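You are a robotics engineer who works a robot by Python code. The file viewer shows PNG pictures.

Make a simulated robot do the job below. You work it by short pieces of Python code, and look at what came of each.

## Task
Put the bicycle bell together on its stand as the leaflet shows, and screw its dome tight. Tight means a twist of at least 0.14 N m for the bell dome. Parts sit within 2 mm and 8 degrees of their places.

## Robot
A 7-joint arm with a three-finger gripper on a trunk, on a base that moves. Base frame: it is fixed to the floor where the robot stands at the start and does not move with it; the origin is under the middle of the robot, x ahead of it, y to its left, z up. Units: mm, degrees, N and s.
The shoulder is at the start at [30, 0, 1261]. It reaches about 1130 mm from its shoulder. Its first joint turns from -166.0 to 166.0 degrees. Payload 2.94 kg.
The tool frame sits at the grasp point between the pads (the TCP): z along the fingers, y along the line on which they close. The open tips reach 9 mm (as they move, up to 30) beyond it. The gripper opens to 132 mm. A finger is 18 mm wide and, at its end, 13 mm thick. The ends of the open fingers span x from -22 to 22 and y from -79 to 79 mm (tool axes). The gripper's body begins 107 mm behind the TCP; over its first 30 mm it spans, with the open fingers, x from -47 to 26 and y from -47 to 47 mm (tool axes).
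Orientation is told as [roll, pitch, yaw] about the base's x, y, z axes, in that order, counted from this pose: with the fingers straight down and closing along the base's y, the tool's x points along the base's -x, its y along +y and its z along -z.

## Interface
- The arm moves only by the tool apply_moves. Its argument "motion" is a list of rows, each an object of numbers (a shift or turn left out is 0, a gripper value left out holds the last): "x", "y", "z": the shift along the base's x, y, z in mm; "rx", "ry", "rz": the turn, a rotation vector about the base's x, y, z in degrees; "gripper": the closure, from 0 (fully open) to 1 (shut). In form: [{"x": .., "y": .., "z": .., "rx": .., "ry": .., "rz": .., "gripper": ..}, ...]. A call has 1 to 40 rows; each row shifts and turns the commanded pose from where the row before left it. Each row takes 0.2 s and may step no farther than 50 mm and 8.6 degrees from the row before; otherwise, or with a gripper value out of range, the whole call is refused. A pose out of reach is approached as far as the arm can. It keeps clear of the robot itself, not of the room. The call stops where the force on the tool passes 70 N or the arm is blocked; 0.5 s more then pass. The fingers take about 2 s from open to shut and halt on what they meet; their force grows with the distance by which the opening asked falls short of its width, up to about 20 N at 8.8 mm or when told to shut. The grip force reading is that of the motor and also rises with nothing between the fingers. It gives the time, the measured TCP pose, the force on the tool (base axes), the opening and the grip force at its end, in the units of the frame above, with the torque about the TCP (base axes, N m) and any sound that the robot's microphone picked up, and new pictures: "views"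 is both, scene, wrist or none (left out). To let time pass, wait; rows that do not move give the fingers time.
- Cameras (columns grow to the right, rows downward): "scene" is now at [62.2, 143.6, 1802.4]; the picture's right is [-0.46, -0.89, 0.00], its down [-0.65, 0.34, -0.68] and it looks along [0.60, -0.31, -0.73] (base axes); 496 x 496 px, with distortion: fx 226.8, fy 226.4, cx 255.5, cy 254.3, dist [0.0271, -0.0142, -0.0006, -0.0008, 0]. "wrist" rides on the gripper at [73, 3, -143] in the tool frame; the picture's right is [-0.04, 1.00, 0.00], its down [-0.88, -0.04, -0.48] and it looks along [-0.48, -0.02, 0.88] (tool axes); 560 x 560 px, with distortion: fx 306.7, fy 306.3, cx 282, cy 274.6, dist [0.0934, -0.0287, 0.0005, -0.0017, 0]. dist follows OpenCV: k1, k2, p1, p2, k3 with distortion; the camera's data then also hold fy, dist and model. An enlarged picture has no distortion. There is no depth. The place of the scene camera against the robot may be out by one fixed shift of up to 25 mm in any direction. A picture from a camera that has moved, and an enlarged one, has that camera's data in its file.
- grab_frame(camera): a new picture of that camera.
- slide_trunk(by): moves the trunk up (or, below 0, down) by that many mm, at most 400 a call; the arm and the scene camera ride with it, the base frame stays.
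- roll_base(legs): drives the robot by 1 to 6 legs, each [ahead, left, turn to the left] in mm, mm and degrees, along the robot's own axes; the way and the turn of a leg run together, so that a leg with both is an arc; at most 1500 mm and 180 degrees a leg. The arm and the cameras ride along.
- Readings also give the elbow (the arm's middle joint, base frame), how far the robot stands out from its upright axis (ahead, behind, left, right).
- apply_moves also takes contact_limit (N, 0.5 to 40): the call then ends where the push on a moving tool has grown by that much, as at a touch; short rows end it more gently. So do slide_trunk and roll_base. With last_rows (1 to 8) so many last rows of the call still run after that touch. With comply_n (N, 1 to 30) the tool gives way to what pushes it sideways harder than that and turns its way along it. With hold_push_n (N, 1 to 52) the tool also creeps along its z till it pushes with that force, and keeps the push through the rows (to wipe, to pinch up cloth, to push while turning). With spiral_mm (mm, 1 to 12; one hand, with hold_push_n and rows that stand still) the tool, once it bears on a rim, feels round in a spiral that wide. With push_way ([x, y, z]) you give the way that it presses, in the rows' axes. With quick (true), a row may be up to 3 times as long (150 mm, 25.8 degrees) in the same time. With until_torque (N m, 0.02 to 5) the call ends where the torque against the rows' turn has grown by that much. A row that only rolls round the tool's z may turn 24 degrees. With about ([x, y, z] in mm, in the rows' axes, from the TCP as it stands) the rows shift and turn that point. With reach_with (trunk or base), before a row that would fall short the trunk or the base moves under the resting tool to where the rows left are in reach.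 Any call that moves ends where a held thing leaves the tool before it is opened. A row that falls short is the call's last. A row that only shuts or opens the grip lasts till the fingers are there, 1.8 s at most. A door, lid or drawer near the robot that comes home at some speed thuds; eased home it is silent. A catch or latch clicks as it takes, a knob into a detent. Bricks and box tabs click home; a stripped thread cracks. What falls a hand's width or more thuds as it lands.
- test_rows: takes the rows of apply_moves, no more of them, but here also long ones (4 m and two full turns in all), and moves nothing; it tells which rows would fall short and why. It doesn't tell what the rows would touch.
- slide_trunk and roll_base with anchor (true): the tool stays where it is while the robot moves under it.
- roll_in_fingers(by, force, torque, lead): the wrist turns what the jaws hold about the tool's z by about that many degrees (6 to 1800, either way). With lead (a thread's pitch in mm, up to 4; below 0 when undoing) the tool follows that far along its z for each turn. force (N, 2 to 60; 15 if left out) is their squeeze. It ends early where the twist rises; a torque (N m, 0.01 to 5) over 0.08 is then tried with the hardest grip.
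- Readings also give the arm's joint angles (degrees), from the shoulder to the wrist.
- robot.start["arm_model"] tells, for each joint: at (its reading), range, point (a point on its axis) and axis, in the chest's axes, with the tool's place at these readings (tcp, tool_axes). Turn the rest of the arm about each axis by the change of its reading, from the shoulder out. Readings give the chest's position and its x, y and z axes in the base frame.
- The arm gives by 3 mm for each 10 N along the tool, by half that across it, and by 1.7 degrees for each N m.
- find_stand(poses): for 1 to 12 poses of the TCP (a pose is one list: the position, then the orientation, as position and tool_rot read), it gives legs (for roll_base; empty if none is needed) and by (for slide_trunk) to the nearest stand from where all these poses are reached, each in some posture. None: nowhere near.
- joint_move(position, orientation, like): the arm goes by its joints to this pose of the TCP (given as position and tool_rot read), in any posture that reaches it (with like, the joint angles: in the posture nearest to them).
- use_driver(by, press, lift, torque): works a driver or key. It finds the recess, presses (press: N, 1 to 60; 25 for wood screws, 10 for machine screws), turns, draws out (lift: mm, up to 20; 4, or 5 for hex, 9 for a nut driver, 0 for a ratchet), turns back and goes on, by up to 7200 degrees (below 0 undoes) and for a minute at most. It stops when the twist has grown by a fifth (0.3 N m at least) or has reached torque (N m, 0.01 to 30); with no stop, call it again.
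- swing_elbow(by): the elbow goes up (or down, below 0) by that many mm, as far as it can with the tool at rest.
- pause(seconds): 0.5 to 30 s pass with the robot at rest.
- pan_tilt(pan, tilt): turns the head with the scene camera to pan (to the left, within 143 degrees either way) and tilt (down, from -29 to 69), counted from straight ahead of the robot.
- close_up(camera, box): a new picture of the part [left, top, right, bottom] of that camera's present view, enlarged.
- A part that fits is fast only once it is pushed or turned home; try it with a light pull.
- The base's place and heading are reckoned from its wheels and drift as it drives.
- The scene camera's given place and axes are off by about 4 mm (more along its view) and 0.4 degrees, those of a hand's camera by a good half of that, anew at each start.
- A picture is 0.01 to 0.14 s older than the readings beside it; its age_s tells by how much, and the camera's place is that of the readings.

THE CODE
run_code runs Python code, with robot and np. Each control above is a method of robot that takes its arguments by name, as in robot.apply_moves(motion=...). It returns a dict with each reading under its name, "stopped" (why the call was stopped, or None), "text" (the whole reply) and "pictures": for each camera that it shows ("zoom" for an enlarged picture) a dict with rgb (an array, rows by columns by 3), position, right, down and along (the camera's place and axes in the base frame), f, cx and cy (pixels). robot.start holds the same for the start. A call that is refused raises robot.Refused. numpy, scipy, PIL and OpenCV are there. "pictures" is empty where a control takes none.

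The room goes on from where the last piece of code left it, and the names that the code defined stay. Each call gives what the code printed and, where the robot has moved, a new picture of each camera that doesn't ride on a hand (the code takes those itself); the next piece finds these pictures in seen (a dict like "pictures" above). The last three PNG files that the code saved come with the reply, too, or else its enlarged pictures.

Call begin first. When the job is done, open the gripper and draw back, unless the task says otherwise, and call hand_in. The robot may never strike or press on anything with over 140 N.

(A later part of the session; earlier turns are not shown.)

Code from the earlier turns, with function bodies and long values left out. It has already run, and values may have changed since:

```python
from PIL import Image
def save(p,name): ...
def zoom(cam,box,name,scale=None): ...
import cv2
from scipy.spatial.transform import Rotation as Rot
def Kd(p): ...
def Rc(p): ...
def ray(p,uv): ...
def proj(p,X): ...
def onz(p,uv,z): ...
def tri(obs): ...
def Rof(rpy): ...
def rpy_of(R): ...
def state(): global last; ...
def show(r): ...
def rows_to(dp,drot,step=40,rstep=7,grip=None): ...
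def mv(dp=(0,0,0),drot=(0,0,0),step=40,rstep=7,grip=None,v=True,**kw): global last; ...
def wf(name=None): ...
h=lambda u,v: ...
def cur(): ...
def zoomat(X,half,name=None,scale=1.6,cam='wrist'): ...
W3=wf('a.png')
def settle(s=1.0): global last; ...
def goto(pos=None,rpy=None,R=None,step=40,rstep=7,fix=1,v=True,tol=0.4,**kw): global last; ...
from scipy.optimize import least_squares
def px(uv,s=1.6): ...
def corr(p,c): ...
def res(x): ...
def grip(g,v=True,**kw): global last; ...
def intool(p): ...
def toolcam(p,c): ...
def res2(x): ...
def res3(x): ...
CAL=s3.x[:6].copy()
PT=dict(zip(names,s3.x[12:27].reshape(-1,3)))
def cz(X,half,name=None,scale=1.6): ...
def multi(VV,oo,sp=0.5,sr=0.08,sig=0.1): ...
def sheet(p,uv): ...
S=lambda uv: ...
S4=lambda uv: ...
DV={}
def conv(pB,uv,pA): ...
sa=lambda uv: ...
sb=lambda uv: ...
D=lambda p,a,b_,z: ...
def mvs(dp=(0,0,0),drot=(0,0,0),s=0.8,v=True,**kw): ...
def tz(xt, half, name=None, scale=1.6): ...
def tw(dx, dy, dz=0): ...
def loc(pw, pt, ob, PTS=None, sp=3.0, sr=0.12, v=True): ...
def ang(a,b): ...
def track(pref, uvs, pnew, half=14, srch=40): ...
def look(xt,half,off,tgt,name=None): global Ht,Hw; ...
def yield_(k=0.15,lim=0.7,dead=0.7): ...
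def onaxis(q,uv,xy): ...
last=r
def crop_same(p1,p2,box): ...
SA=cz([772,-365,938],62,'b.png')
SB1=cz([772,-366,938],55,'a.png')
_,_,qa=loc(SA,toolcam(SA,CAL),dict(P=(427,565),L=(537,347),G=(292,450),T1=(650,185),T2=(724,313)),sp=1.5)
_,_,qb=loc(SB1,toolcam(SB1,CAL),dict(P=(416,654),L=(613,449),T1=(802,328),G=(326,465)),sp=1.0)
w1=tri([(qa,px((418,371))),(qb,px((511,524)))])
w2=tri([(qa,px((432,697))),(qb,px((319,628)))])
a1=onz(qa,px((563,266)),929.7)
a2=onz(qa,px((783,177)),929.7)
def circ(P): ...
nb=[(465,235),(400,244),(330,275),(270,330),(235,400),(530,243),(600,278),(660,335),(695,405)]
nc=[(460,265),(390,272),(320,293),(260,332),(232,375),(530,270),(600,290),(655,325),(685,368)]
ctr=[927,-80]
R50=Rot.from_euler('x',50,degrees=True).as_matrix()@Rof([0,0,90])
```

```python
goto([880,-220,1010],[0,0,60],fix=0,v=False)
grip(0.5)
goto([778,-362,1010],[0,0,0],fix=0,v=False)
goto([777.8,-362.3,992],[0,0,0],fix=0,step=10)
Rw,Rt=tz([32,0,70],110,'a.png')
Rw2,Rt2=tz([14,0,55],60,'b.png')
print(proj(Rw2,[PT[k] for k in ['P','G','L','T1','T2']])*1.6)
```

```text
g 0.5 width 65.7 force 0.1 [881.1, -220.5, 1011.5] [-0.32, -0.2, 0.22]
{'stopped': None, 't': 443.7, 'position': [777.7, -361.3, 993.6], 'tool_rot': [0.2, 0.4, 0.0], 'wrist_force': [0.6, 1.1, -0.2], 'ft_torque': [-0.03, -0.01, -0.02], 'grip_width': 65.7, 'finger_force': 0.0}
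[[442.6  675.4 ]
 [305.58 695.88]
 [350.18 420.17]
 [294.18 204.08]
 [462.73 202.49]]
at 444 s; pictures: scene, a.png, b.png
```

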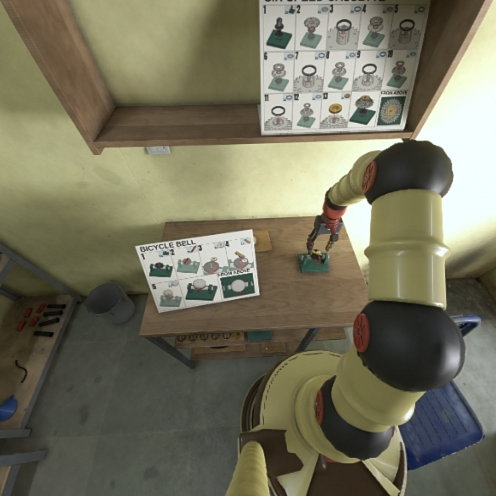

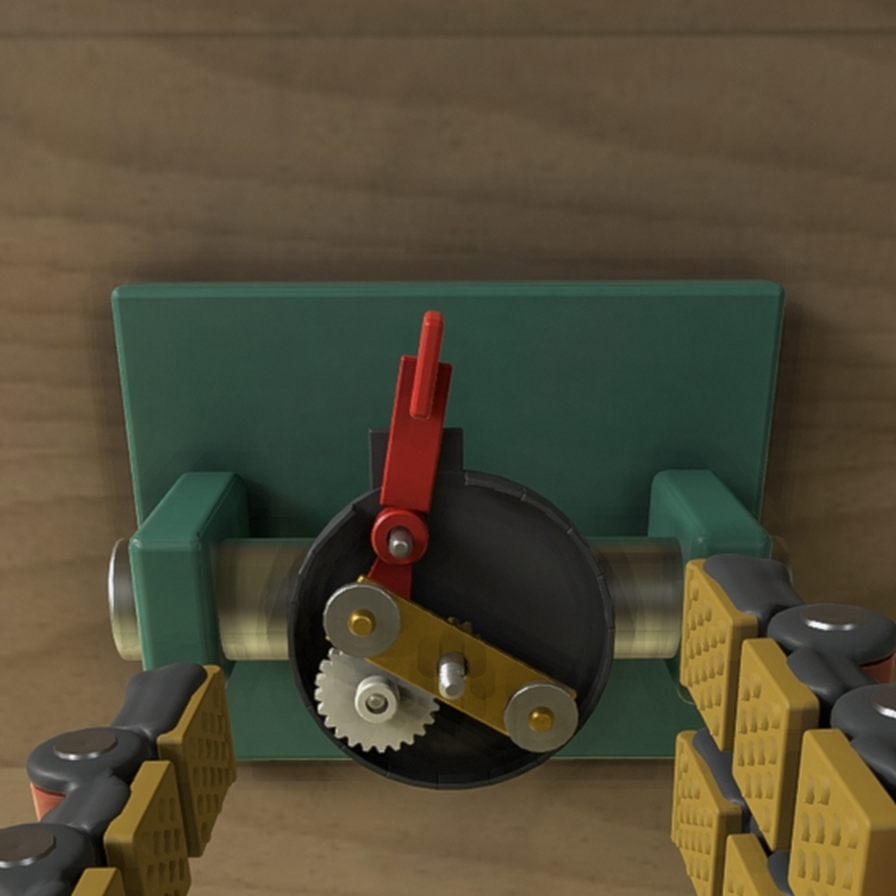

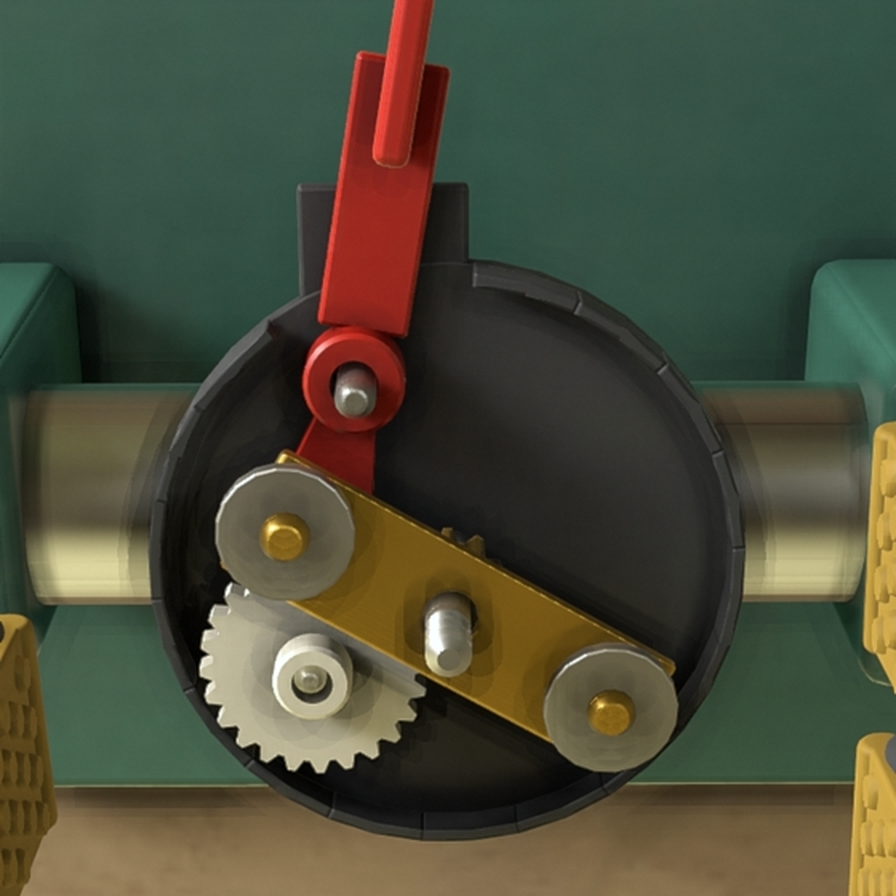

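```python
t,R,q2=loc(Rw2,Rt2,dict(P=(448,659),G=(310,679),L=(354,401),T1=(298,185),T2=(468,183)),sp=1.5)
qR=dict(Rw); 
for k in ['position','right','down','along']: qR[k]=q2[k]
print(tri([(qR,px((114,293))),(corr(W3,CAL),(221,184))]),tri([(qR,px((781,291))),(corr(W3,CAL),(356,183))]))
obR=dict(C1=(114,291),C2=(781,289))
for n in obR: PT[n]=onz(qR,px(obR[n]),868); print(n,PT[n])
for n in ['T1','T2']: obR[n]=tuple((proj(qR,PT[n])+.5)*1.6-.5)
obR['U1']=(186,473); obR['U2']=(706,471)
for n in ['U1','U2']: PT[n]=onz(qR,px(obR[n]),868)
print(obR)
REFD=(qR,obR)
goto([790,-350,1015],[0,0,20],fix=0,v=False)
goto([900,-180,990],[0,0,90],fix=0,v=False)
grip(0.44)
goto([927,-76,935],[0,0,90],fix=0,step=20)
Hw,Ht=tz([0,0,55],80,'a.png')
```

```text
res [-0.03 -0.09 -0.03  0.06  0.06  0.07  0.02 -0.03 -0.03  0.  ] tcp [ 778.32 -362.    992.44] read [ 777.7 -361.3  993.6] rpy [0.15 0.31 0.06]
(array([ 725.84, -425.65,  867.89]), [0.32, 0.32]) (array([ 730.81, -295.81,  866.29]), [0.42, 0.42])
C1 [ 725.57 -425.89  868.  ]
C2 [ 730.37 -295.82  868.  ]
{'C1': (114, 291), 'C2': (781, 289), 'T1': (np.float64(369.3389370111784), np.float64(428.917305801873)), 'T2': (np.float64(462.5539277547823), np.float64(428.0161909880115)), 'U1': (186, 473), 'U2': (706, 471)}
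g 0.44 width 73.5 force 0.0 [900.2, -179.9, 987.9] [-0.17, 0.03, 0.16]
{'stopped': None, 't': 454.3, 'position': [927.6, -76.9, 936.3], 'tool_rot': [-0.2, 0.0, 90.0], 'wrist_force': [0.5, 0.0, 0.8], 'ft_torque': [-0.02, 0.02, -0.03], 'grip_width': 73.5, 'finger_force': 0.1}
at 454 s; pictures: scene, a.png
```

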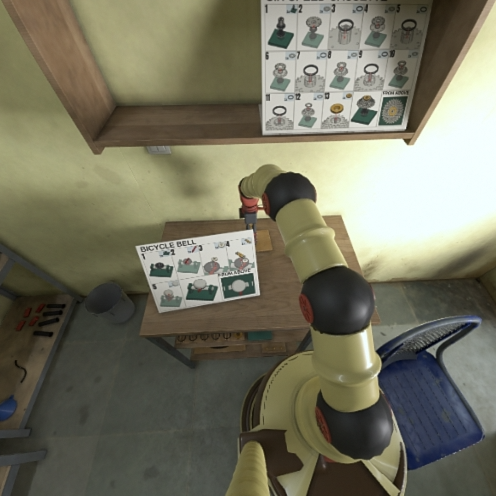

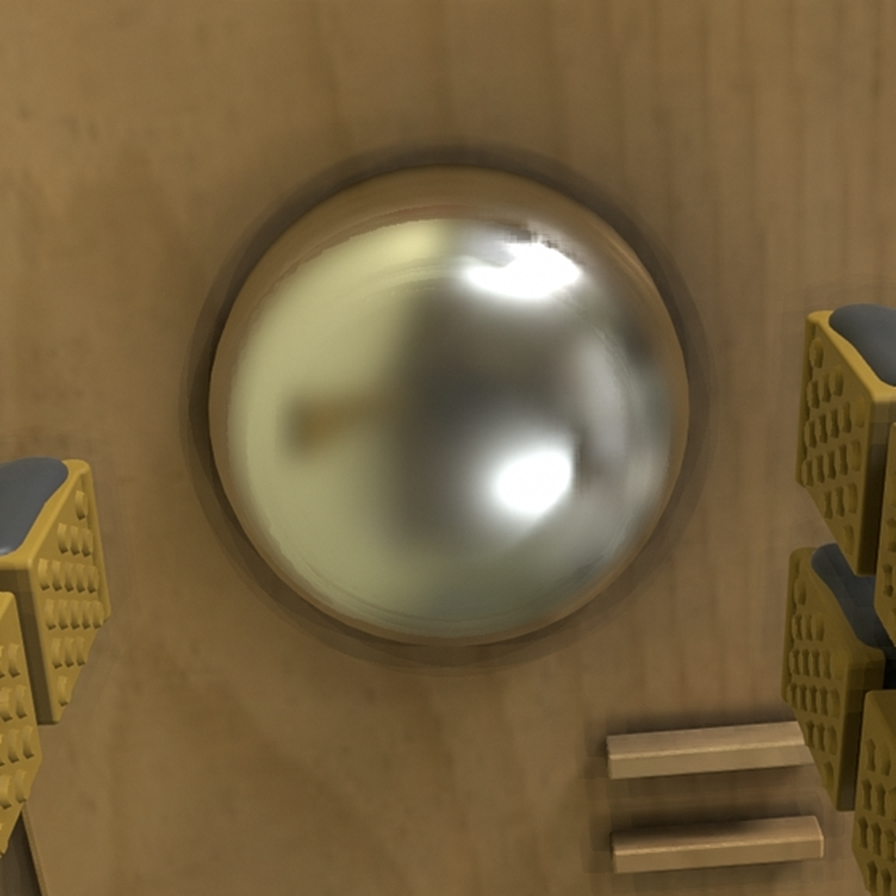

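```python
ne=[(448,165),(380,176),(310,212),(255,270),(220,340),(520,176),(590,212),(645,272),(679,340)]
for z in [69.5,71]: print(circ([onz(Ht,px(p),z) for p in ne]))
c_,r_,_=circ([onz(Ht,px(p),70.3) for p in ne])
grip(0.485)
mvs(tw(c_[0],c_[1],-32),step=8,contact_limit=3)
Hw,Ht=tz([0,0,30],75,'a.png')
```

```text
(array([-0.45,  0.49]), np.float64(29.879165033559527), np.float64(0.31130959154418747))
(array([-0.97,  0.48]), np.float64(30.09068482162901), np.float64(0.31351340610020983))
g 0.485 width 67.9 force 0.0 [927.1, -75.4, 935.7] [0.23, 0.06, 0.22]
pos [926.2, -75.5, 904.5] [-0.1, -0.1, 90.1] F [0.02, 0.01, 0.39] T [0.01, -0.02, 0.02] w 67.9 0.0
at 459 s; pictures: scene, a.png
```

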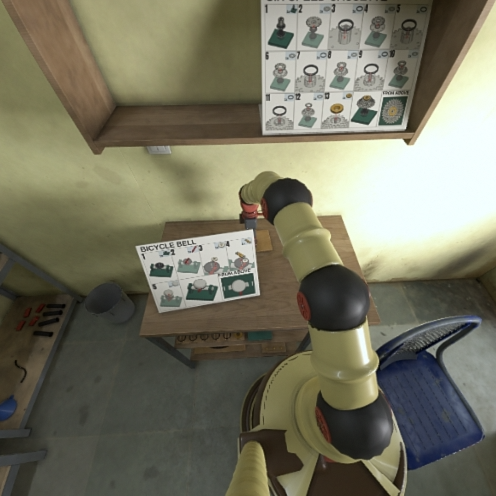

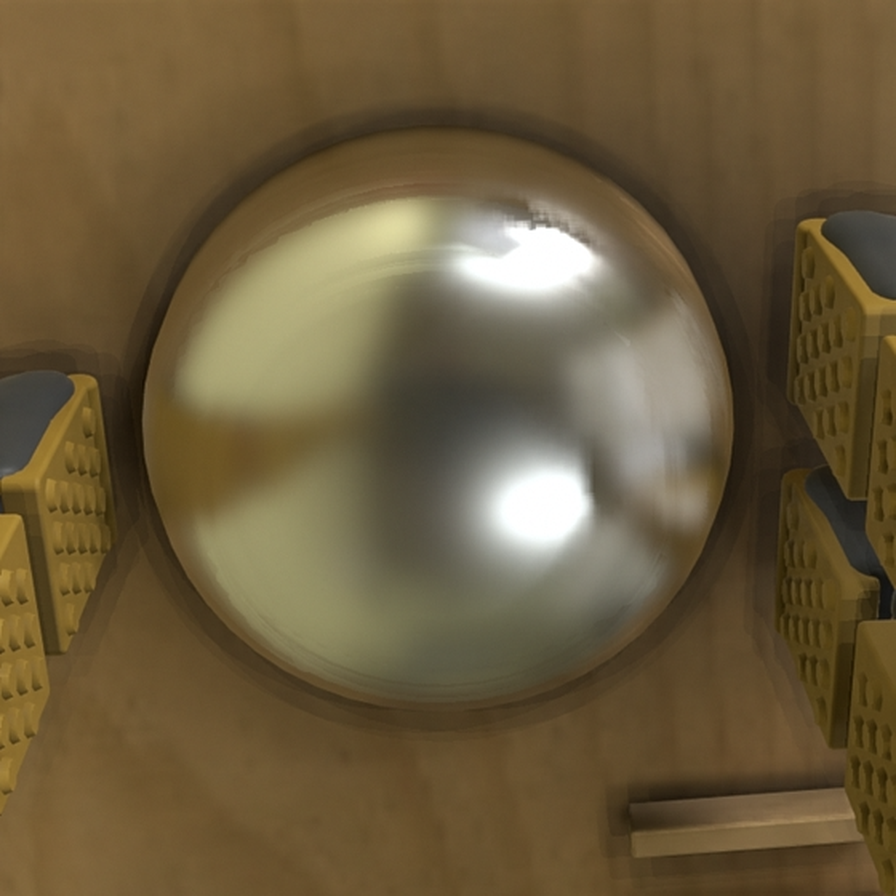

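```python
from scipy.ndimage import map_coordinates,gaussian_filter
PROF=[(0,0),(0,7),(-1.1,14),(-7,20.5)]
def outline(q,c,r0,zb,n=720,up=-1):
    a=np.linspace(0,2*np.pi,n,endpoint=False);pts=[]
    for dr,h_ in PROF: pts.append(proj(q,np.c_[c[0]+(r0+dr)*np.cos(a),c[1]+(r0+dr)*np.sin(a),np.full(n,zb+up*h_)]))
    return cv2.convexHull(np.vstack(pts).astype(np.float32))[:,0]
def domefit(q,c,r0,zb,name=None,w=12,skip=lambda a:False):
    img=gaussian_filter(q['rgb'].astype(float).mean(2),0.7)
    H=outline(q,c,r0,zb);m=H.mean(0);E=[]
    Hang=np.arctan2(*(H-m).T[::-1]);Hr=np.linalg.norm(H-m,axis=1);o=np.argsort(Hang)
    for a in np.radians(np.arange(-180,180,4)):
        if skip(np.degrees(a)): continue
        rr=np.interp(a,Hang[o],Hr[o],period=2*np.pi)+np.arange(-w,w,0.25);d=np.array([np.cos(a),np.sin(a)])
        P=m+rr[:,None]*d;v=np.log(map_coordinates(img,P.T[::-1],order=1)+5);g=np.gradient(v);i=np.argmin(g)
        E.append(P[i])
    E=np.array(E)
    def f(x,z): 
        H=outline(q,x[:2],x[2],z); return np.array([cv2.pointPolygonTest(H,(float(p[0]),float(p[1])),True) for p in E])
    s=least_squares(f,[c[0],c[1],r0],args=(zb,),loss='cauchy',f_scale=0.5,diff_step=None,x_scale=1,jac=lambda x,z:np.array([(f(x+0.05*e,z)-f(x-0.05*e,z))/0.1 for e in np.eye(3)]).T)
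    print('dome',s.x,'med res',np.median(np.abs(s.fun)))
    if name:
        im=cv2.resize(q['rgb'],(896,896),interpolation=cv2.INTER_CUBIC).copy()
        for p in E: cv2.circle(im,tuple(int(v) for v in (p+.5)*1.6),2,(255,0,0),-1)
        cv2.polylines(im,[np.int32((outline(q,s.x[:2],s.x[2],zb)+.5)*1.6)],True,(0,255,0),1); Image.fromarray(im).save(name)
    return s.x
for z in [37,38.5,40]: x=domefit(Ht,(0,-1),30,z,'a.png' if z==38.5 else None)
x=domefit(Ht,(0,-1),30,38.5)
mvs(tw(x[0],x[1],-3),step=2,contact_limit=3)
for i in range(10):
    mvs((0,0,-0.8))
    if last['mean force'][2]>1.0: break
Hw,Ht=tz([0,0,25],75)
for z in [30,31,32]: x=domefit(Ht,(0,0),30,z,'b.png' if z==31 else None)
```

```text
dome [ 1.08 -0.9  29.21] med res 0.404669273551441
dome [ 0.46 -0.89 29.5 ] med res 0.5797404240334564
dome [-0.18 -0.9  29.76] med res 0.6288439784565203
dome [ 0.46 -0.89 29.5 ] med res 0.5797404240334564
pos [927.5, -76.2, 901.8] [-0.1, -0.1, 90.1] F [0.09, 0.15, 0.05] T [-0.01, 0.01, -0.03] w 67.9 0.0  
pos [926.9, -76.7, 899.9] [-0.1, -0.1, 90.1] F [0.21, -0.03, -0.23] T [0.01, -0.02, 0.02] w 67.9 0.0  
pos [926.6, -76.1, 899.0] [-0.1, -0.1, 90.1] F [-0.3, -0.04, -0.15] T [0.03, 0.02, 0.03] w 67.9 0.0  
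pos [926.6, -76.1, 899.0] [-0.1, -0.1, 90.1] F [0.02, -0.08, -0.36] T [-0.01, 0.0, -0.02] w 67.9 0.1  
pos [927.5, -75.4, 897.6] [-0.1, -0.1, 90.1] F [0.21, -0.08, 0.02] T [0.0, 0.02, 0.0] w 67.9 0.1  
pos [927.6, -74.9, 896.5] [0.0, 0.0, 90.1] F [-0.08, 0.01, 1.15] T [-0.04, 0.11, -0.02] w 67.9 0.7  
dome [ 1.27  0.73 29.15] med res 0.5186325567740646
dome [ 0.9   0.83 29.32] med res 0.41688361167871313
dome [ 0.45  0.82 29.49] med res 0.4171698821455895
at 466 s; pictures: scene, a.png, b.png
```

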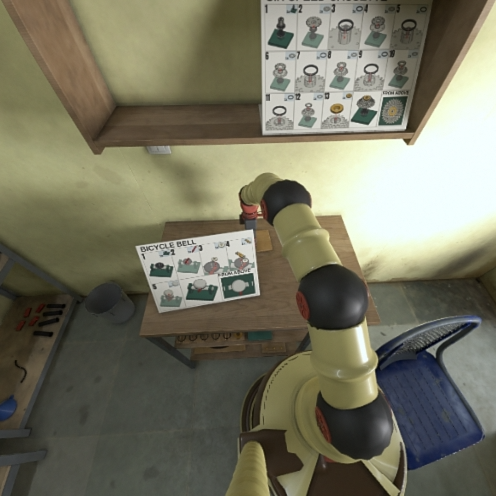

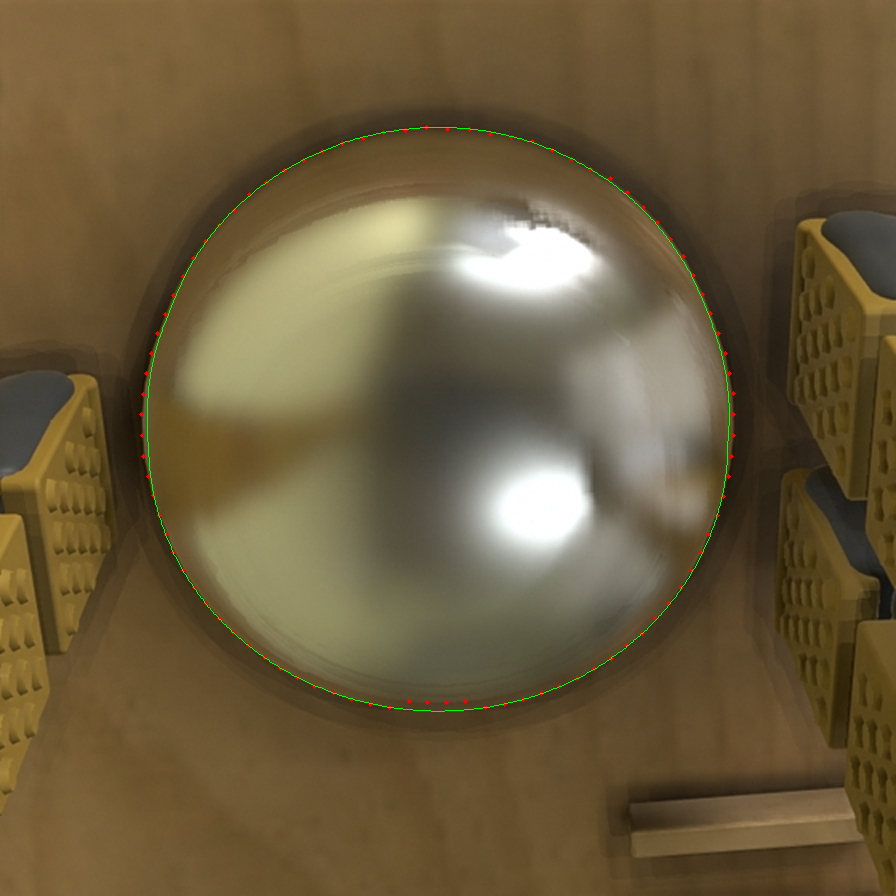

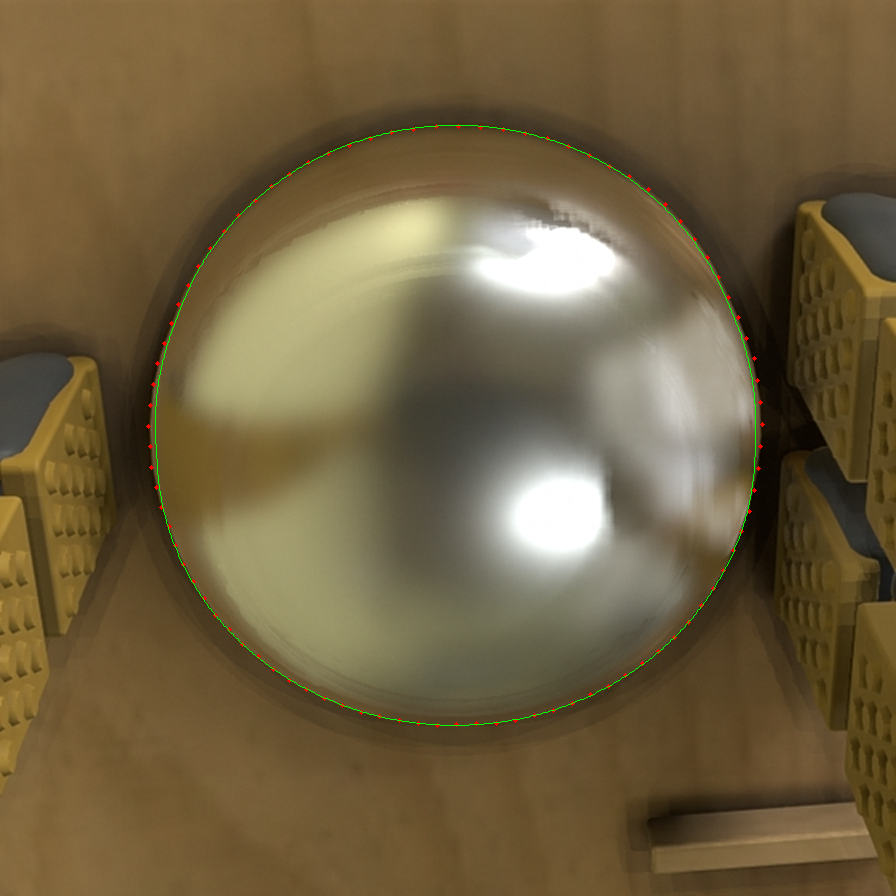

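```python
import io,contextlib
for prof in [[(0,0),(0,7),(-1.1,14),(-7,20.5)],[(0,0),(0,7),(-2,14),(-7,20.5)],[(0,0),(0,9),(-2,14),(-7,20.5)],[(0,0),(0,5),(-2.5,14),(-8,20.5)],[(0,0),(0,8),(-2.5,14),(-8,20.5)]]:
    PROF=prof; print(prof,end=' '); domefit(Ht,(0.8,0.8),29.7,31)
```

```text
[(0, 0), (0, 7), (-1.1, 14), (-7, 20.5)] dome [ 0.89  0.82 29.3 ] med res 0.46321553952653366
[(0, 0), (0, 7), (-2, 14), (-7, 20.5)] dome [ 0.34  0.83 29.83] med res 0.49086082263050856
[(0, 0), (0, 9), (-2, 14), (-7, 20.5)] dome [ 0.38  0.8  29.76] med res 0.4742616703104946
[(0, 0), (0, 5), (-2.5, 14), (-8, 20.5)] dome [ 0.05  0.85 30.06] med res 0.636339452170168
[(0, 0), (0, 8), (-2.5, 14), (-8, 20.5)] dome [ 0.09  0.86 30.  ] med res 0.5211893940988861
at 466 s; pictures: none, as the robot has not moved
```

```python
PROF=[(0,0),(0,8),(-1.8,14),(-7,20.5)]
mvs(tw(0.4,0.6,3.5),step=2)
Hw,Ht=tz([0,0,28],75); x=domefit(Ht,(0,0),29.7,34)
grip(0.525)
grip(0.62)
Hw,Ht=tz([0,0,28],75)
sk=lambda a: abs(a)<28 or abs(a)>155
for z in [33,34,35]: x=domefit(Ht,(0,0),29.7,z,'a.png' if z==34 else None,skip=sk)
```

```text
pos [926.5, -77.4, 901.1] [-0.1, -0.1, 90.1] F [-0.2, -0.05, -0.23] T [0.03, 0.01, 0.01] w 67.9 0.0  
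dome [-0.7   0.41 29.76] med res 0.4011350923909096
g 0.525 width 63.1 force 0.0 [926.2, -76.1, 900.1] [0.16, 0.01, -0.1]
g 0.62 width 58.9 force 16.0 [926.4, -76.0, 900.0] [0.17, -0.36, -0.02]
dome [-0.17 -0.02 29.58] med res 0.28621538799088436
dome [-0.61 -0.03 29.77] med res 0.32155614034718016
dome [-1.04 -0.02 29.94] med res 0.28217049503211317
at 471 s; pictures: scene, a.png
```

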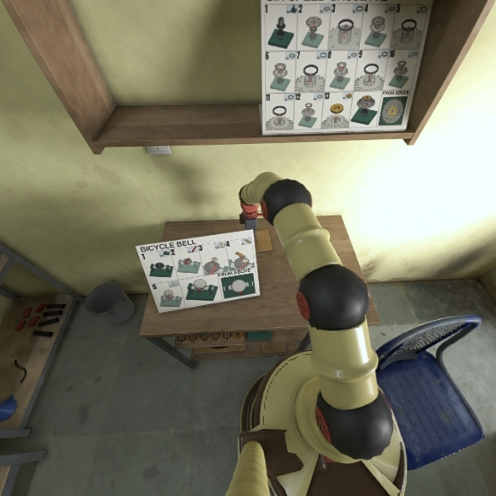

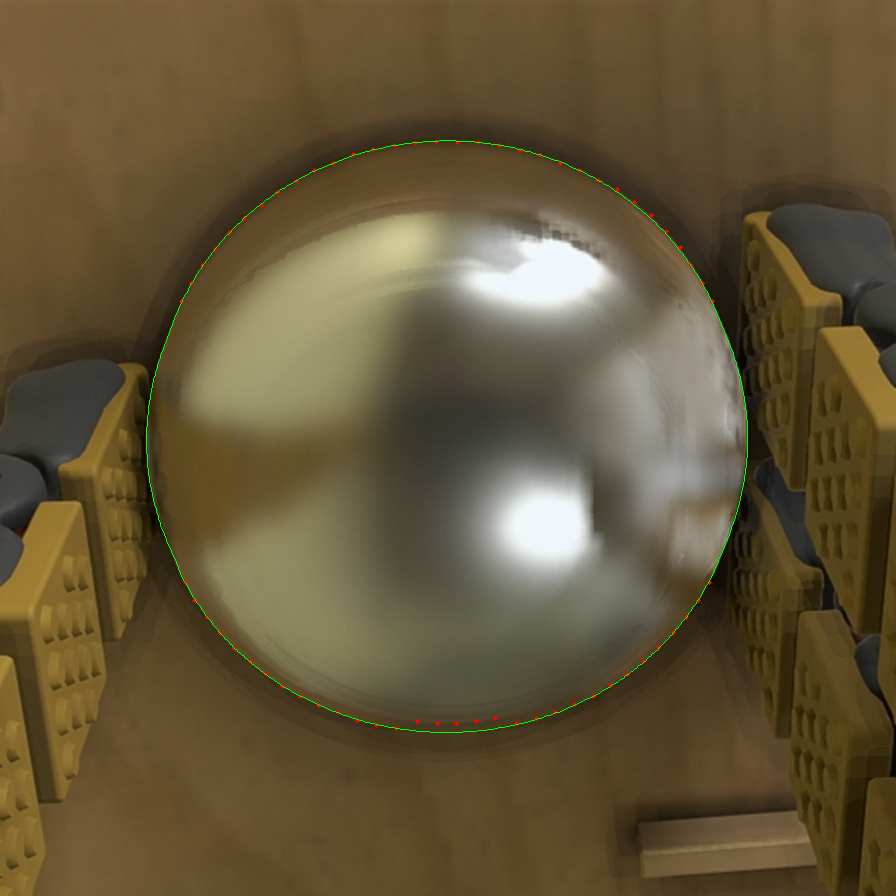

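```python
DC=np.array([-0.6,0,34.])
mvs((0,0,25),step=5)
Hw,Ht=tz([0,0,28],75,'a.png')
goto([900,-170,1005],[0,0,70],fix=0,v=False,step=20)
goto([800,-340,1020],[0,0,0],fix=0,v=False,step=20)
goto([777.2,-362.3,1000],[0,0,0],fix=0,step=10)
REF=REFD
def lookD(name=None):
    global Hw,Ht,tD,RD
    Hw,Ht=tz([32,0,70],110,name)
    ob=track(REFD[0],REFD[1],Hw,half=12,srch=25)
    tD,RD,q=loc(Hw,Ht,ob,sp=1.5,v=False)
    c=tD+RD@(DC-[0,0,16]); e=c-PT['P']; rim=(tD+RD@DC)[2]
    rs=[np.linalg.norm((proj(q,PT[n])+.5)*1.6-.5-np.array(ob[n])) for n in ob]
    print('   err',e,'rim z',round(rim,2),'tcp',tD,list(ob),np.round(max(rs),1)); return e
e=lookD('b.png')
```

```text
pos [927.2, -77.0, 925.8] [0.1, 0.2, 90.1] F [0.25, 0.24, -0.56] T [0.02, 0.0, -0.01] w 58.9 16.0  
{'stopped': None, 't': 482.8, 'position': [776.8, -361.8, 1000.2], 'tool_rot': [0.3, 0.1, -0.1], 'wrist_force': [0.5, 0.0, 0.3], 'ft_torque': [0.01, 0.0, 0.01], 'grip_width': 58.9, 'finger_force': 16.4}
   err [ 0.2   1.37 28.6 ] rim z 965.82 tcp [ 777.33 -361.03  999.82] ['C1', 'C2', 'T1', 'T2', 'U1', 'U2'] 0.4
at 483 s; pictures: scene, a.png, b.png
```

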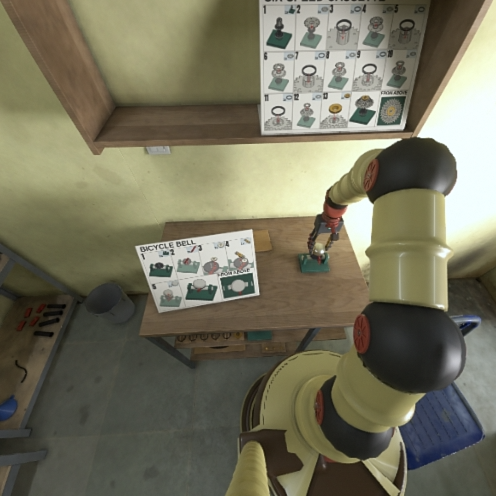

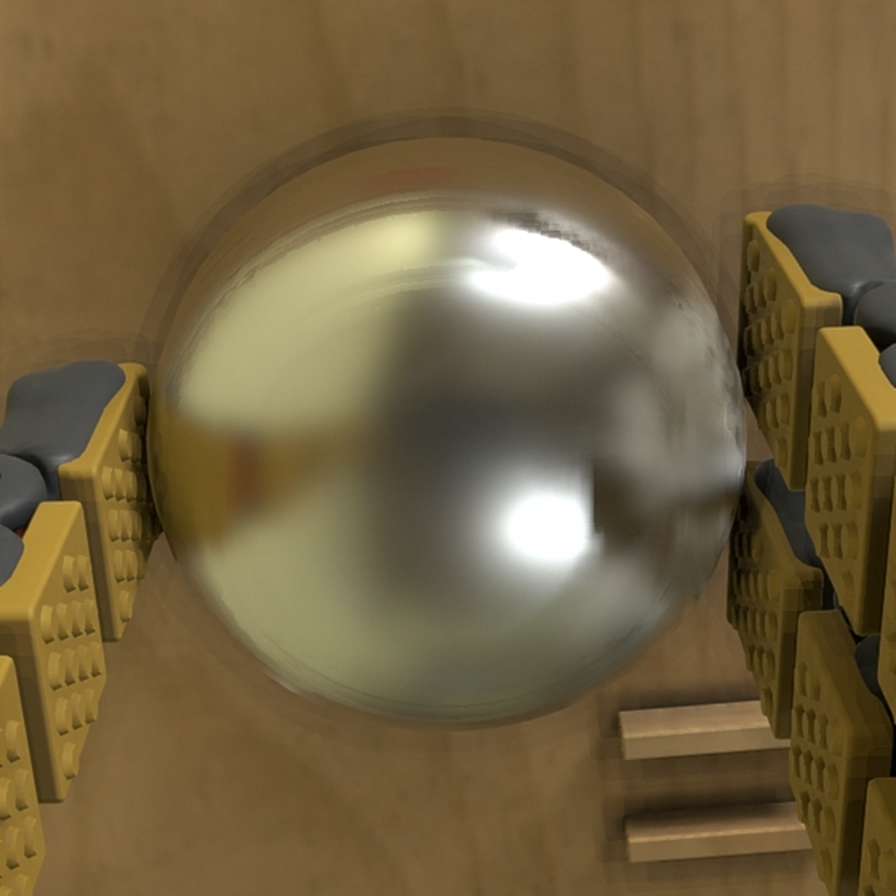

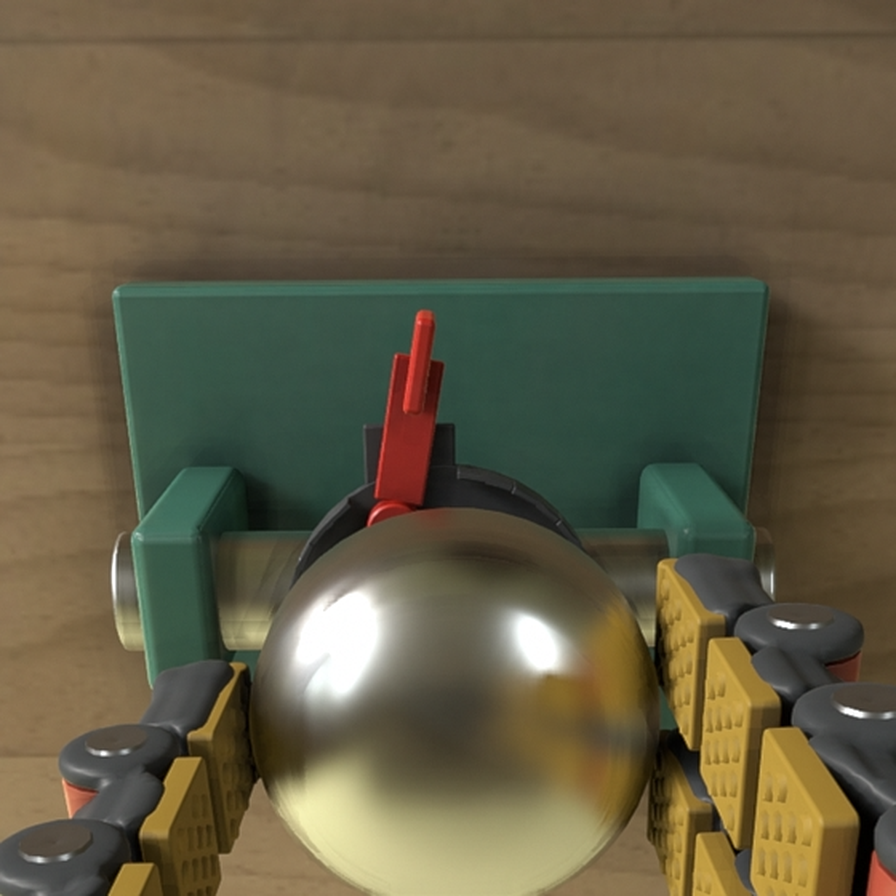

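```python
DC=np.array([-0.4,0,34.])
mvs((-e[0],-e[1],-17),(-0.25,-0.1,0),step=4,contact_limit=2)
e=lookD()
for i in range(4):
    if np.hypot(e[0],e[1])<0.3: break
    mvs((-e[0]*.6,-e[1]*.6,0),v=False); e=lookD()
for i in range(14):
    d=yield_()
    if not d.any(): d=-0.5*e[:2]*(np.hypot(e[0],e[1])>0.25)
    mvs((d[0],d[1],-1.0)); e=lookD('a.png')
    F=last['mean force']
    if F[2]>0.6+0.3*np.hypot(F[0],F[1]): break
```

```text
pos [774.9, -361.7, 983.0] [-0.2, -0.3, -0.1] F [0.14, 0.28, -0.28] T [0.03, -0.01, 0.01] w 58.9 16.5  
   err [-0.97 -0.31 11.82] rim z 949.04 tcp [ 776.28 -362.52  983.04] ['C1', 'C2', 'T1', 'T2', 'U1', 'U2'] 0.6
   err [ 0.12 -0.52 12.19] rim z 949.41 tcp [ 777.37 -362.72  983.41] ['C1', 'C2', 'T1', 'T2', 'U1', 'U2'] 0.6
   err [ 0.05 -0.52 12.2 ] rim z 949.42 tcp [ 777.28 -362.72  983.42] ['C1', 'C2', 'T1', 'T2', 'U1', 'U2'] 0.6
   err [ 0.27  0.4  12.33] rim z 949.55 tcp [ 777.51 -361.79  983.55] ['C1', 'C2', 'T1', 'T2', 'U1', 'U2'] 0.6
   err [ 0.26  0.33 12.35] rim z 949.58 tcp [ 777.5  -361.88  983.57] ['C1', 'C2', 'T1', 'T2', 'U1', 'U2'] 0.7
pos [776.6, -362.6, 981.9] [-0.2, -0.3, -0.1] F [-0.23, 0.23, -0.31] T [-0.02, 0.01, 0.01] w 58.9 15.6  
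   err [-0.34  0.02 10.92] rim z 948.14 tcp [ 776.89 -362.2   982.14] ['C1', 'C2', 'T1', 'T2', 'U1', 'U2'] 0.4
pos [777.1, -362.1, 981.3] [-0.2, -0.3, -0.1] F [-0.41, -0.08, -0.48] T [-0.01, -0.02, -0.02] w 58.9 16.3  
   err [-0.24 -0.13 10.32] rim z 947.54 tcp [ 776.99 -362.35  981.54] ['C1', 'C2', 'T1', 'T2', 'U1', 'U2'] 0.4
pos [776.8, -362.2, 981.3] [-0.2, -0.3, -0.1] F [0.14, 0.0, -0.49] T [-0.02, 0.01, 0.03] w 58.9 16.6  
   err [ 0.04 -0.28  9.01] rim z 946.24 tcp [ 777.29 -362.5   980.23] ['C1', 'C2', 'T1', 'T2', 'U1', 'U2'] 0.5
pos [777.2, -363.1, 979.7] [-0.2, -0.3, -0.1] F [0.08, -0.05, -0.26] T [-0.02, -0.02, -0.01] w 58.9 16.1  
   err [-0.94 -0.37  7.73] rim z 944.95 tcp [ 776.29 -362.59  978.95] ['C1', 'C2', 'T1', 'T2', 'U1', 'U2'] 0.7
pos [777.1, -362.0, 978.7] [-0.2, -0.3, -0.1] F [0.2, 0.08, -0.5] T [-0.01, -0.05, 0.01] w 58.9 16.2  
   err [0.33 0.44 6.73] rim z 943.95 tcp [ 777.57 -361.77  977.95] ['C1', 'C2', 'T1', 'T2', 'U1', 'U2'] 0.5
pos [777.8, -362.6, 978.0] [-0.2, -0.3, -0.1] F [-0.08, 0.4, -0.26] T [-0.01, 0.02, -0.05] w 58.9 16.0  
   err [0.51 0.25 5.5 ] rim z 942.72 tcp [ 777.77 -361.97  976.72] ['C1', 'C2', 'T1', 'T2', 'U1', 'U2'] 0.3
pos [776.8, -362.7, 976.1] [-0.2, -0.3, -0.1] F [0.15, 0.24, -0.07] T [-0.01, 0.02, 0.0] w 58.9 16.3  
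   err [-0.17 -0.01  4.11] rim z 941.33 tcp [ 777.1  -362.24  975.33] ['C1', 'C2', 'T1', 'T2', 'U1', 'U2'] 0.6
pos [776.7, -362.3, 974.9] [-0.2, -0.3, -0.1] F [0.22, 0.09, -0.04] T [0.01, -0.03, 0.01] w 58.9 16.7  
   err [-0.09 -0.15  3.36] rim z 940.58 tcp [ 777.15 -362.37  974.58] ['C1', 'C2', 'T1', 'T2', 'U1', 'U2'] 0.4
pos [777.3, -361.8, 974.8] [-0.2, -0.3, -0.1] F [-0.29, 0.15, -0.22] T [0.0, 0.0, 0.01] w 58.9 16.2  
   err [-0.01 -0.34  3.03] rim z 940.25 tcp [ 777.23 -362.58  974.25] ['C1', 'C2', 'T1', 'T2', 'U1', 'U2'] 0.4
pos [777.1, -361.9, 973.9] [-0.2, -0.3, -0.1] F [-0.37, 0.26, -0.55] T [0.01, 0.03, -0.02] w 58.9 16.3  
   err [ 0.12 -0.28  1.78] rim z 939.0 tcp [ 777.37 -362.51  973.  ] ['C1', 'C2', 'T1', 'T2', 'U1', 'U2'] 0.6
pos [777.5, -363.0, 973.4] [-0.3, -0.4, -0.1] F [1.47, -1.62, 2.36] T [-0.02, -0.04, 0.02] w 58.9 16.0  
   err [0.11 0.05 1.52] rim z 938.75 tcp [ 777.32 -362.17  972.74] ['C1', 'C2', 'T1', 'T2', 'U1', 'U2'] 0.2
at 504 s; pictures: scene, a.png
```

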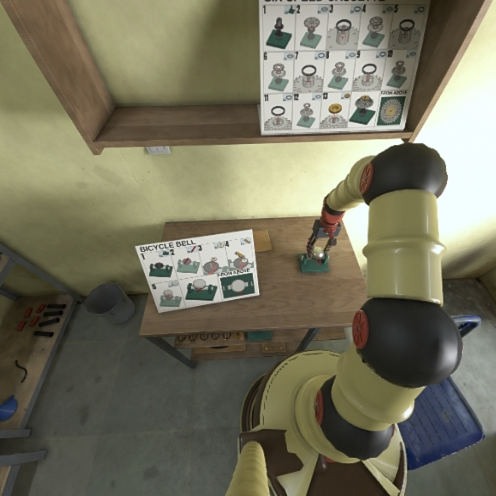

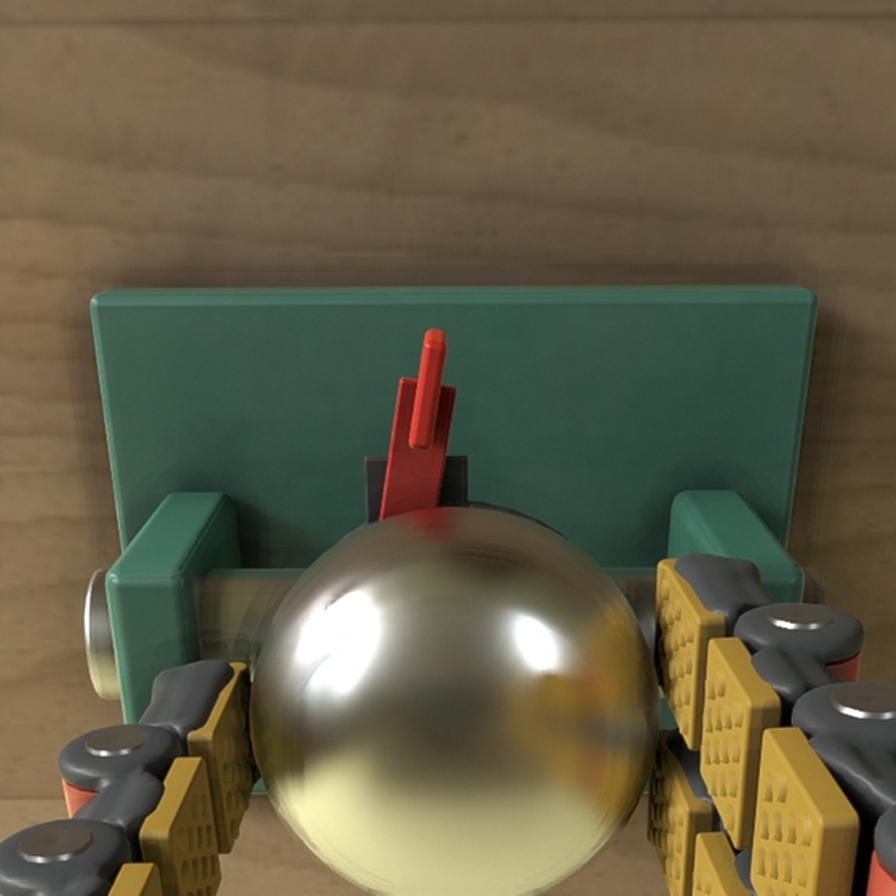

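```python
for i in range(3):
    d=yield_(0.12)
    if not d.any(): break
    mvs((d[0],d[1],0)); e=lookD()
for i in range(3):
    d=yield_(0.12)
    if last['mean force'][2]>3.5: break
    mvs((d[0],d[1],-0.5)); e=lookD()
```

```text
pos [777.5, -363.0, 973.4] [-0.3, -0.4, -0.1] F [0.21, 0.18, 2.33] T [0.0, -0.05, 0.04] w 58.9 16.5  
   err [0.21 0.05 1.32] rim z 938.54 tcp [ 777.45 -362.18  972.54] ['C1', 'C2', 'T1', 'T2', 'U1', 'U2'] 0.6
pos [777.5, -363.0, 973.4] [-0.2, -0.4, -0.1] F [-0.12, 0.04, 2.17] T [0.0, 0.0, 0.0] w 58.9 15.9  
   err [0.23 0.02 1.16] rim z 938.38 tcp [ 777.47 -362.22  972.38] ['C1', 'C2', 'T1', 'T2', 'U1', 'U2'] 0.8
pos [777.6, -363.0, 973.4] [-0.2, -0.4, -0.1] F [-0.57, 0.16, 4.2] T [0.03, 0.03, 0.04] w 58.9 16.4  
   err [0.21 0.02 1.3 ] rim z 938.52 tcp [ 777.45 -362.21  972.52] ['C1', 'C2', 'T1', 'T2', 'U1', 'U2'] 0.6
at 507 s; pictures: scene, 761_zoom.png, 764_zoom.png, 767_zoom.png
```

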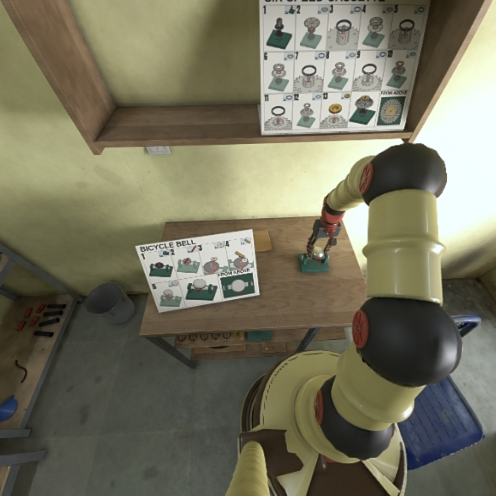

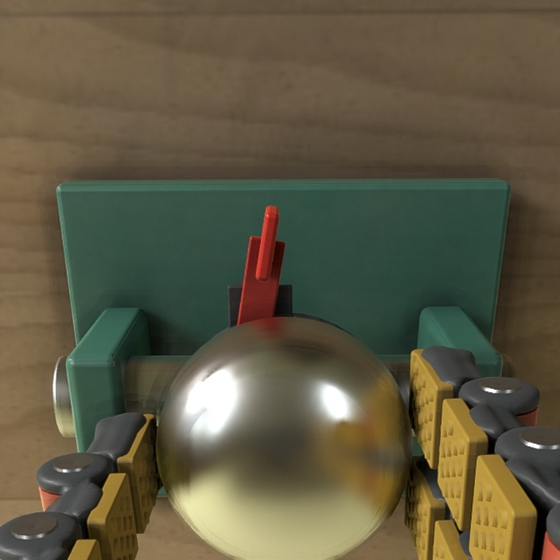

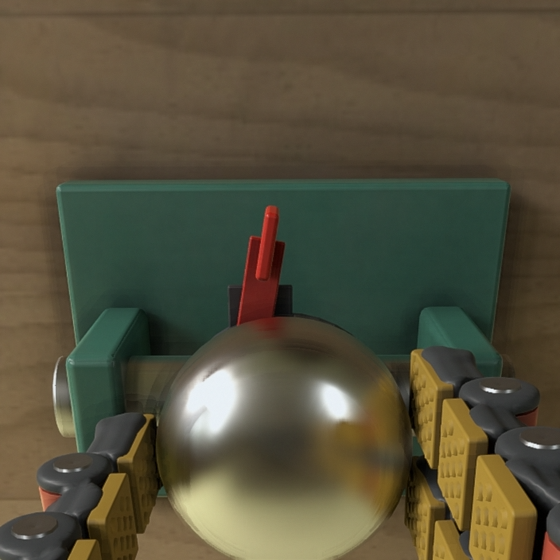

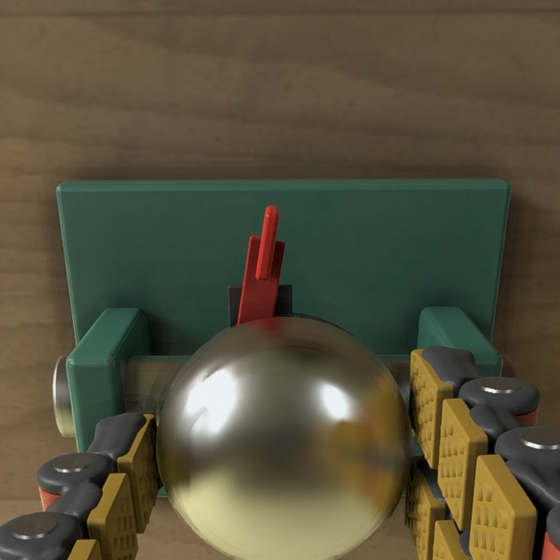

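```python
def turn(deg,rate=5,**kw):
    global last
    n=int(np.ceil(abs(deg)/rate)); 
    r=robot.apply_moves(motion=[{'rz':deg/n}]*n,**kw); last=r
    st=r['stopped']; extra=[l for l in r['text'].split('\n') if l.split(':')[0] not in ('t','position','tool_rot','wrist_force','mean force','ft_torque','grip_width','finger_force','joint angles','elbow','trunk travel left (down, up)','robot x, y, heading','stands out','chest position','chest axes','head pan, tilt') and not l.startswith('joints allow')]
    T0=r['ft_torque']; settle(0.6)
    print('turn',deg,'pos',last['position'],last['tool_rot'],'F',last['mean force'],'T',T0[2],last['ft_torque'],'w',last['grip_width'],st or '',extra or '')
    return r
turn(45,hold_push_n=3,until_torque=0.12)
turn(-52,rate=4,hold_push_n=4,until_torque=0.1)
turn(-52,rate=4,hold_push_n=4,until_torque=0.1)
Hw,Ht=tz([10,0,40],110,'a.png')
```

```text
turn 45 pos [778.0, -362.4, 972.4] [-0.1, -0.4, 4.7] F [3.17, 1.0, -1.22] T -0.02 [0.06, -0.01, 0.01] w 58.4 stopped in row 3: the torque grew by the amount asked; the commanded pose is now the measured one ['stopped in row 3: the torque grew by the amount asked; the commanded pose is now the measured one']
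turn -52 pos [777.7, -363.7, 973.2] [0.0, -0.7, -47.4] F [1.13, -2.47, 3.78] T 0.04 [-0.02, 0.01, 0.01] w 58.4  
turn -52 pos [777.3, -364.4, 973.1] [-0.4, -0.6, -86.8] F [0.43, -2.18, 0.54] T -0.03 [-0.04, 0.14, -0.01] w 58.4 stopped in row 12: the torque grew by the amount asked; the commanded pose is now the measured one ['stopped in row 12: the torque grew by the amount asked; the commanded pose is now the measured one']
at 516 s; pictures: scene, a.png
```

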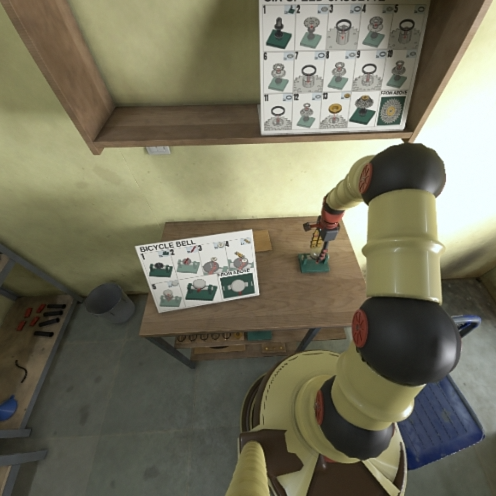

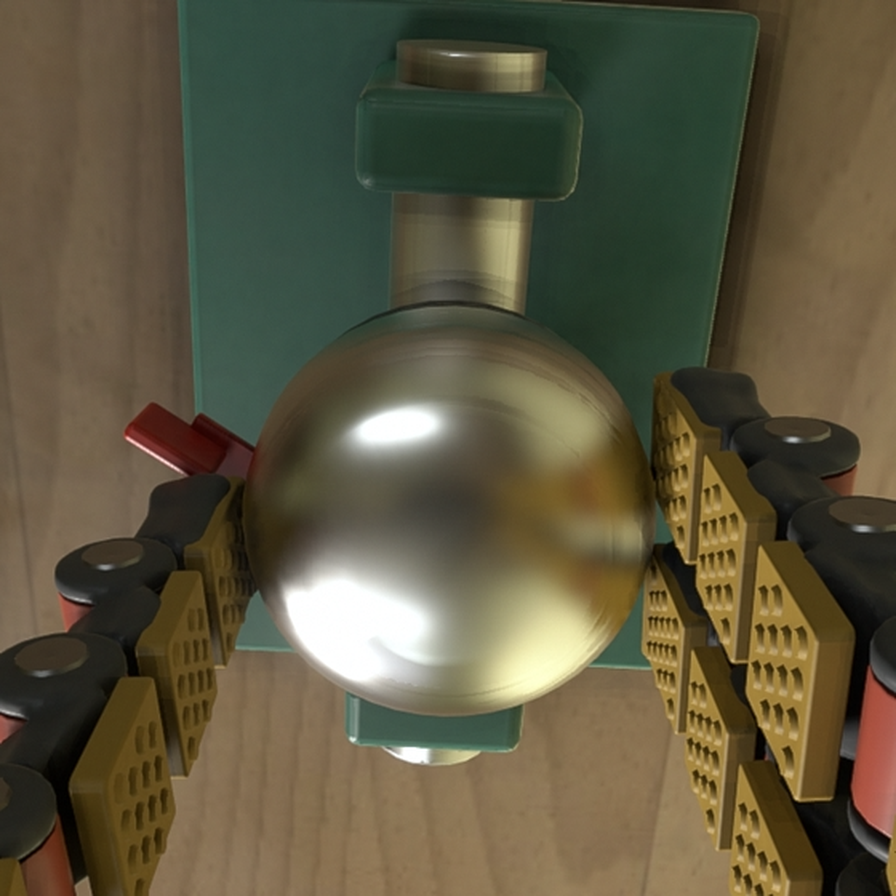

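```python
print(last['text'])
Hw,Ht=tz([0,0,28],75)
Image.fromarray(Ht['rgb']).resize((896,896),Image.LANCZOS).save('a.png')
Hw2,Ht2=tz([12,-38,34],46,'b.png')
zoom('scene',[295,232,337,274],'c.png',1.8);
```

```text
t: 515.9
position: [777.3, -364.4, 973.1]
tool_rot: [-0.4, -0.6, -86.8]
wrist_force: [1.1, -2.2, -0.2]
mean force: [0.43, -2.18, 0.54]
ft_torque: [-0.04, 0.14, -0.01]
grip_width: 58.4
finger_force: 15.7
joint angles: [14.0, 22.1, 37.8, 81.9, -1.1, 38.1, 73.6]
elbow: [491.9, -289.6, 1544.7]
trunk travel left (down, up): [-324.0, 216.0]
robot x, y, heading: [168.0, -214.8, -0.2]
stands out: [666.0, 287.0, 271.0, 270.0]
chest position: [178.7, -218.9, 1258.6]
chest axes: [[1.0, -0.0014, -0.0053], [0.0014, 1.0, 0.0006], [0.0053, -0.0006, 1.0]]
head pan, tilt: [-4.9, 55.0]
at 516 s; pictures: a.png, b.png, c.png
```

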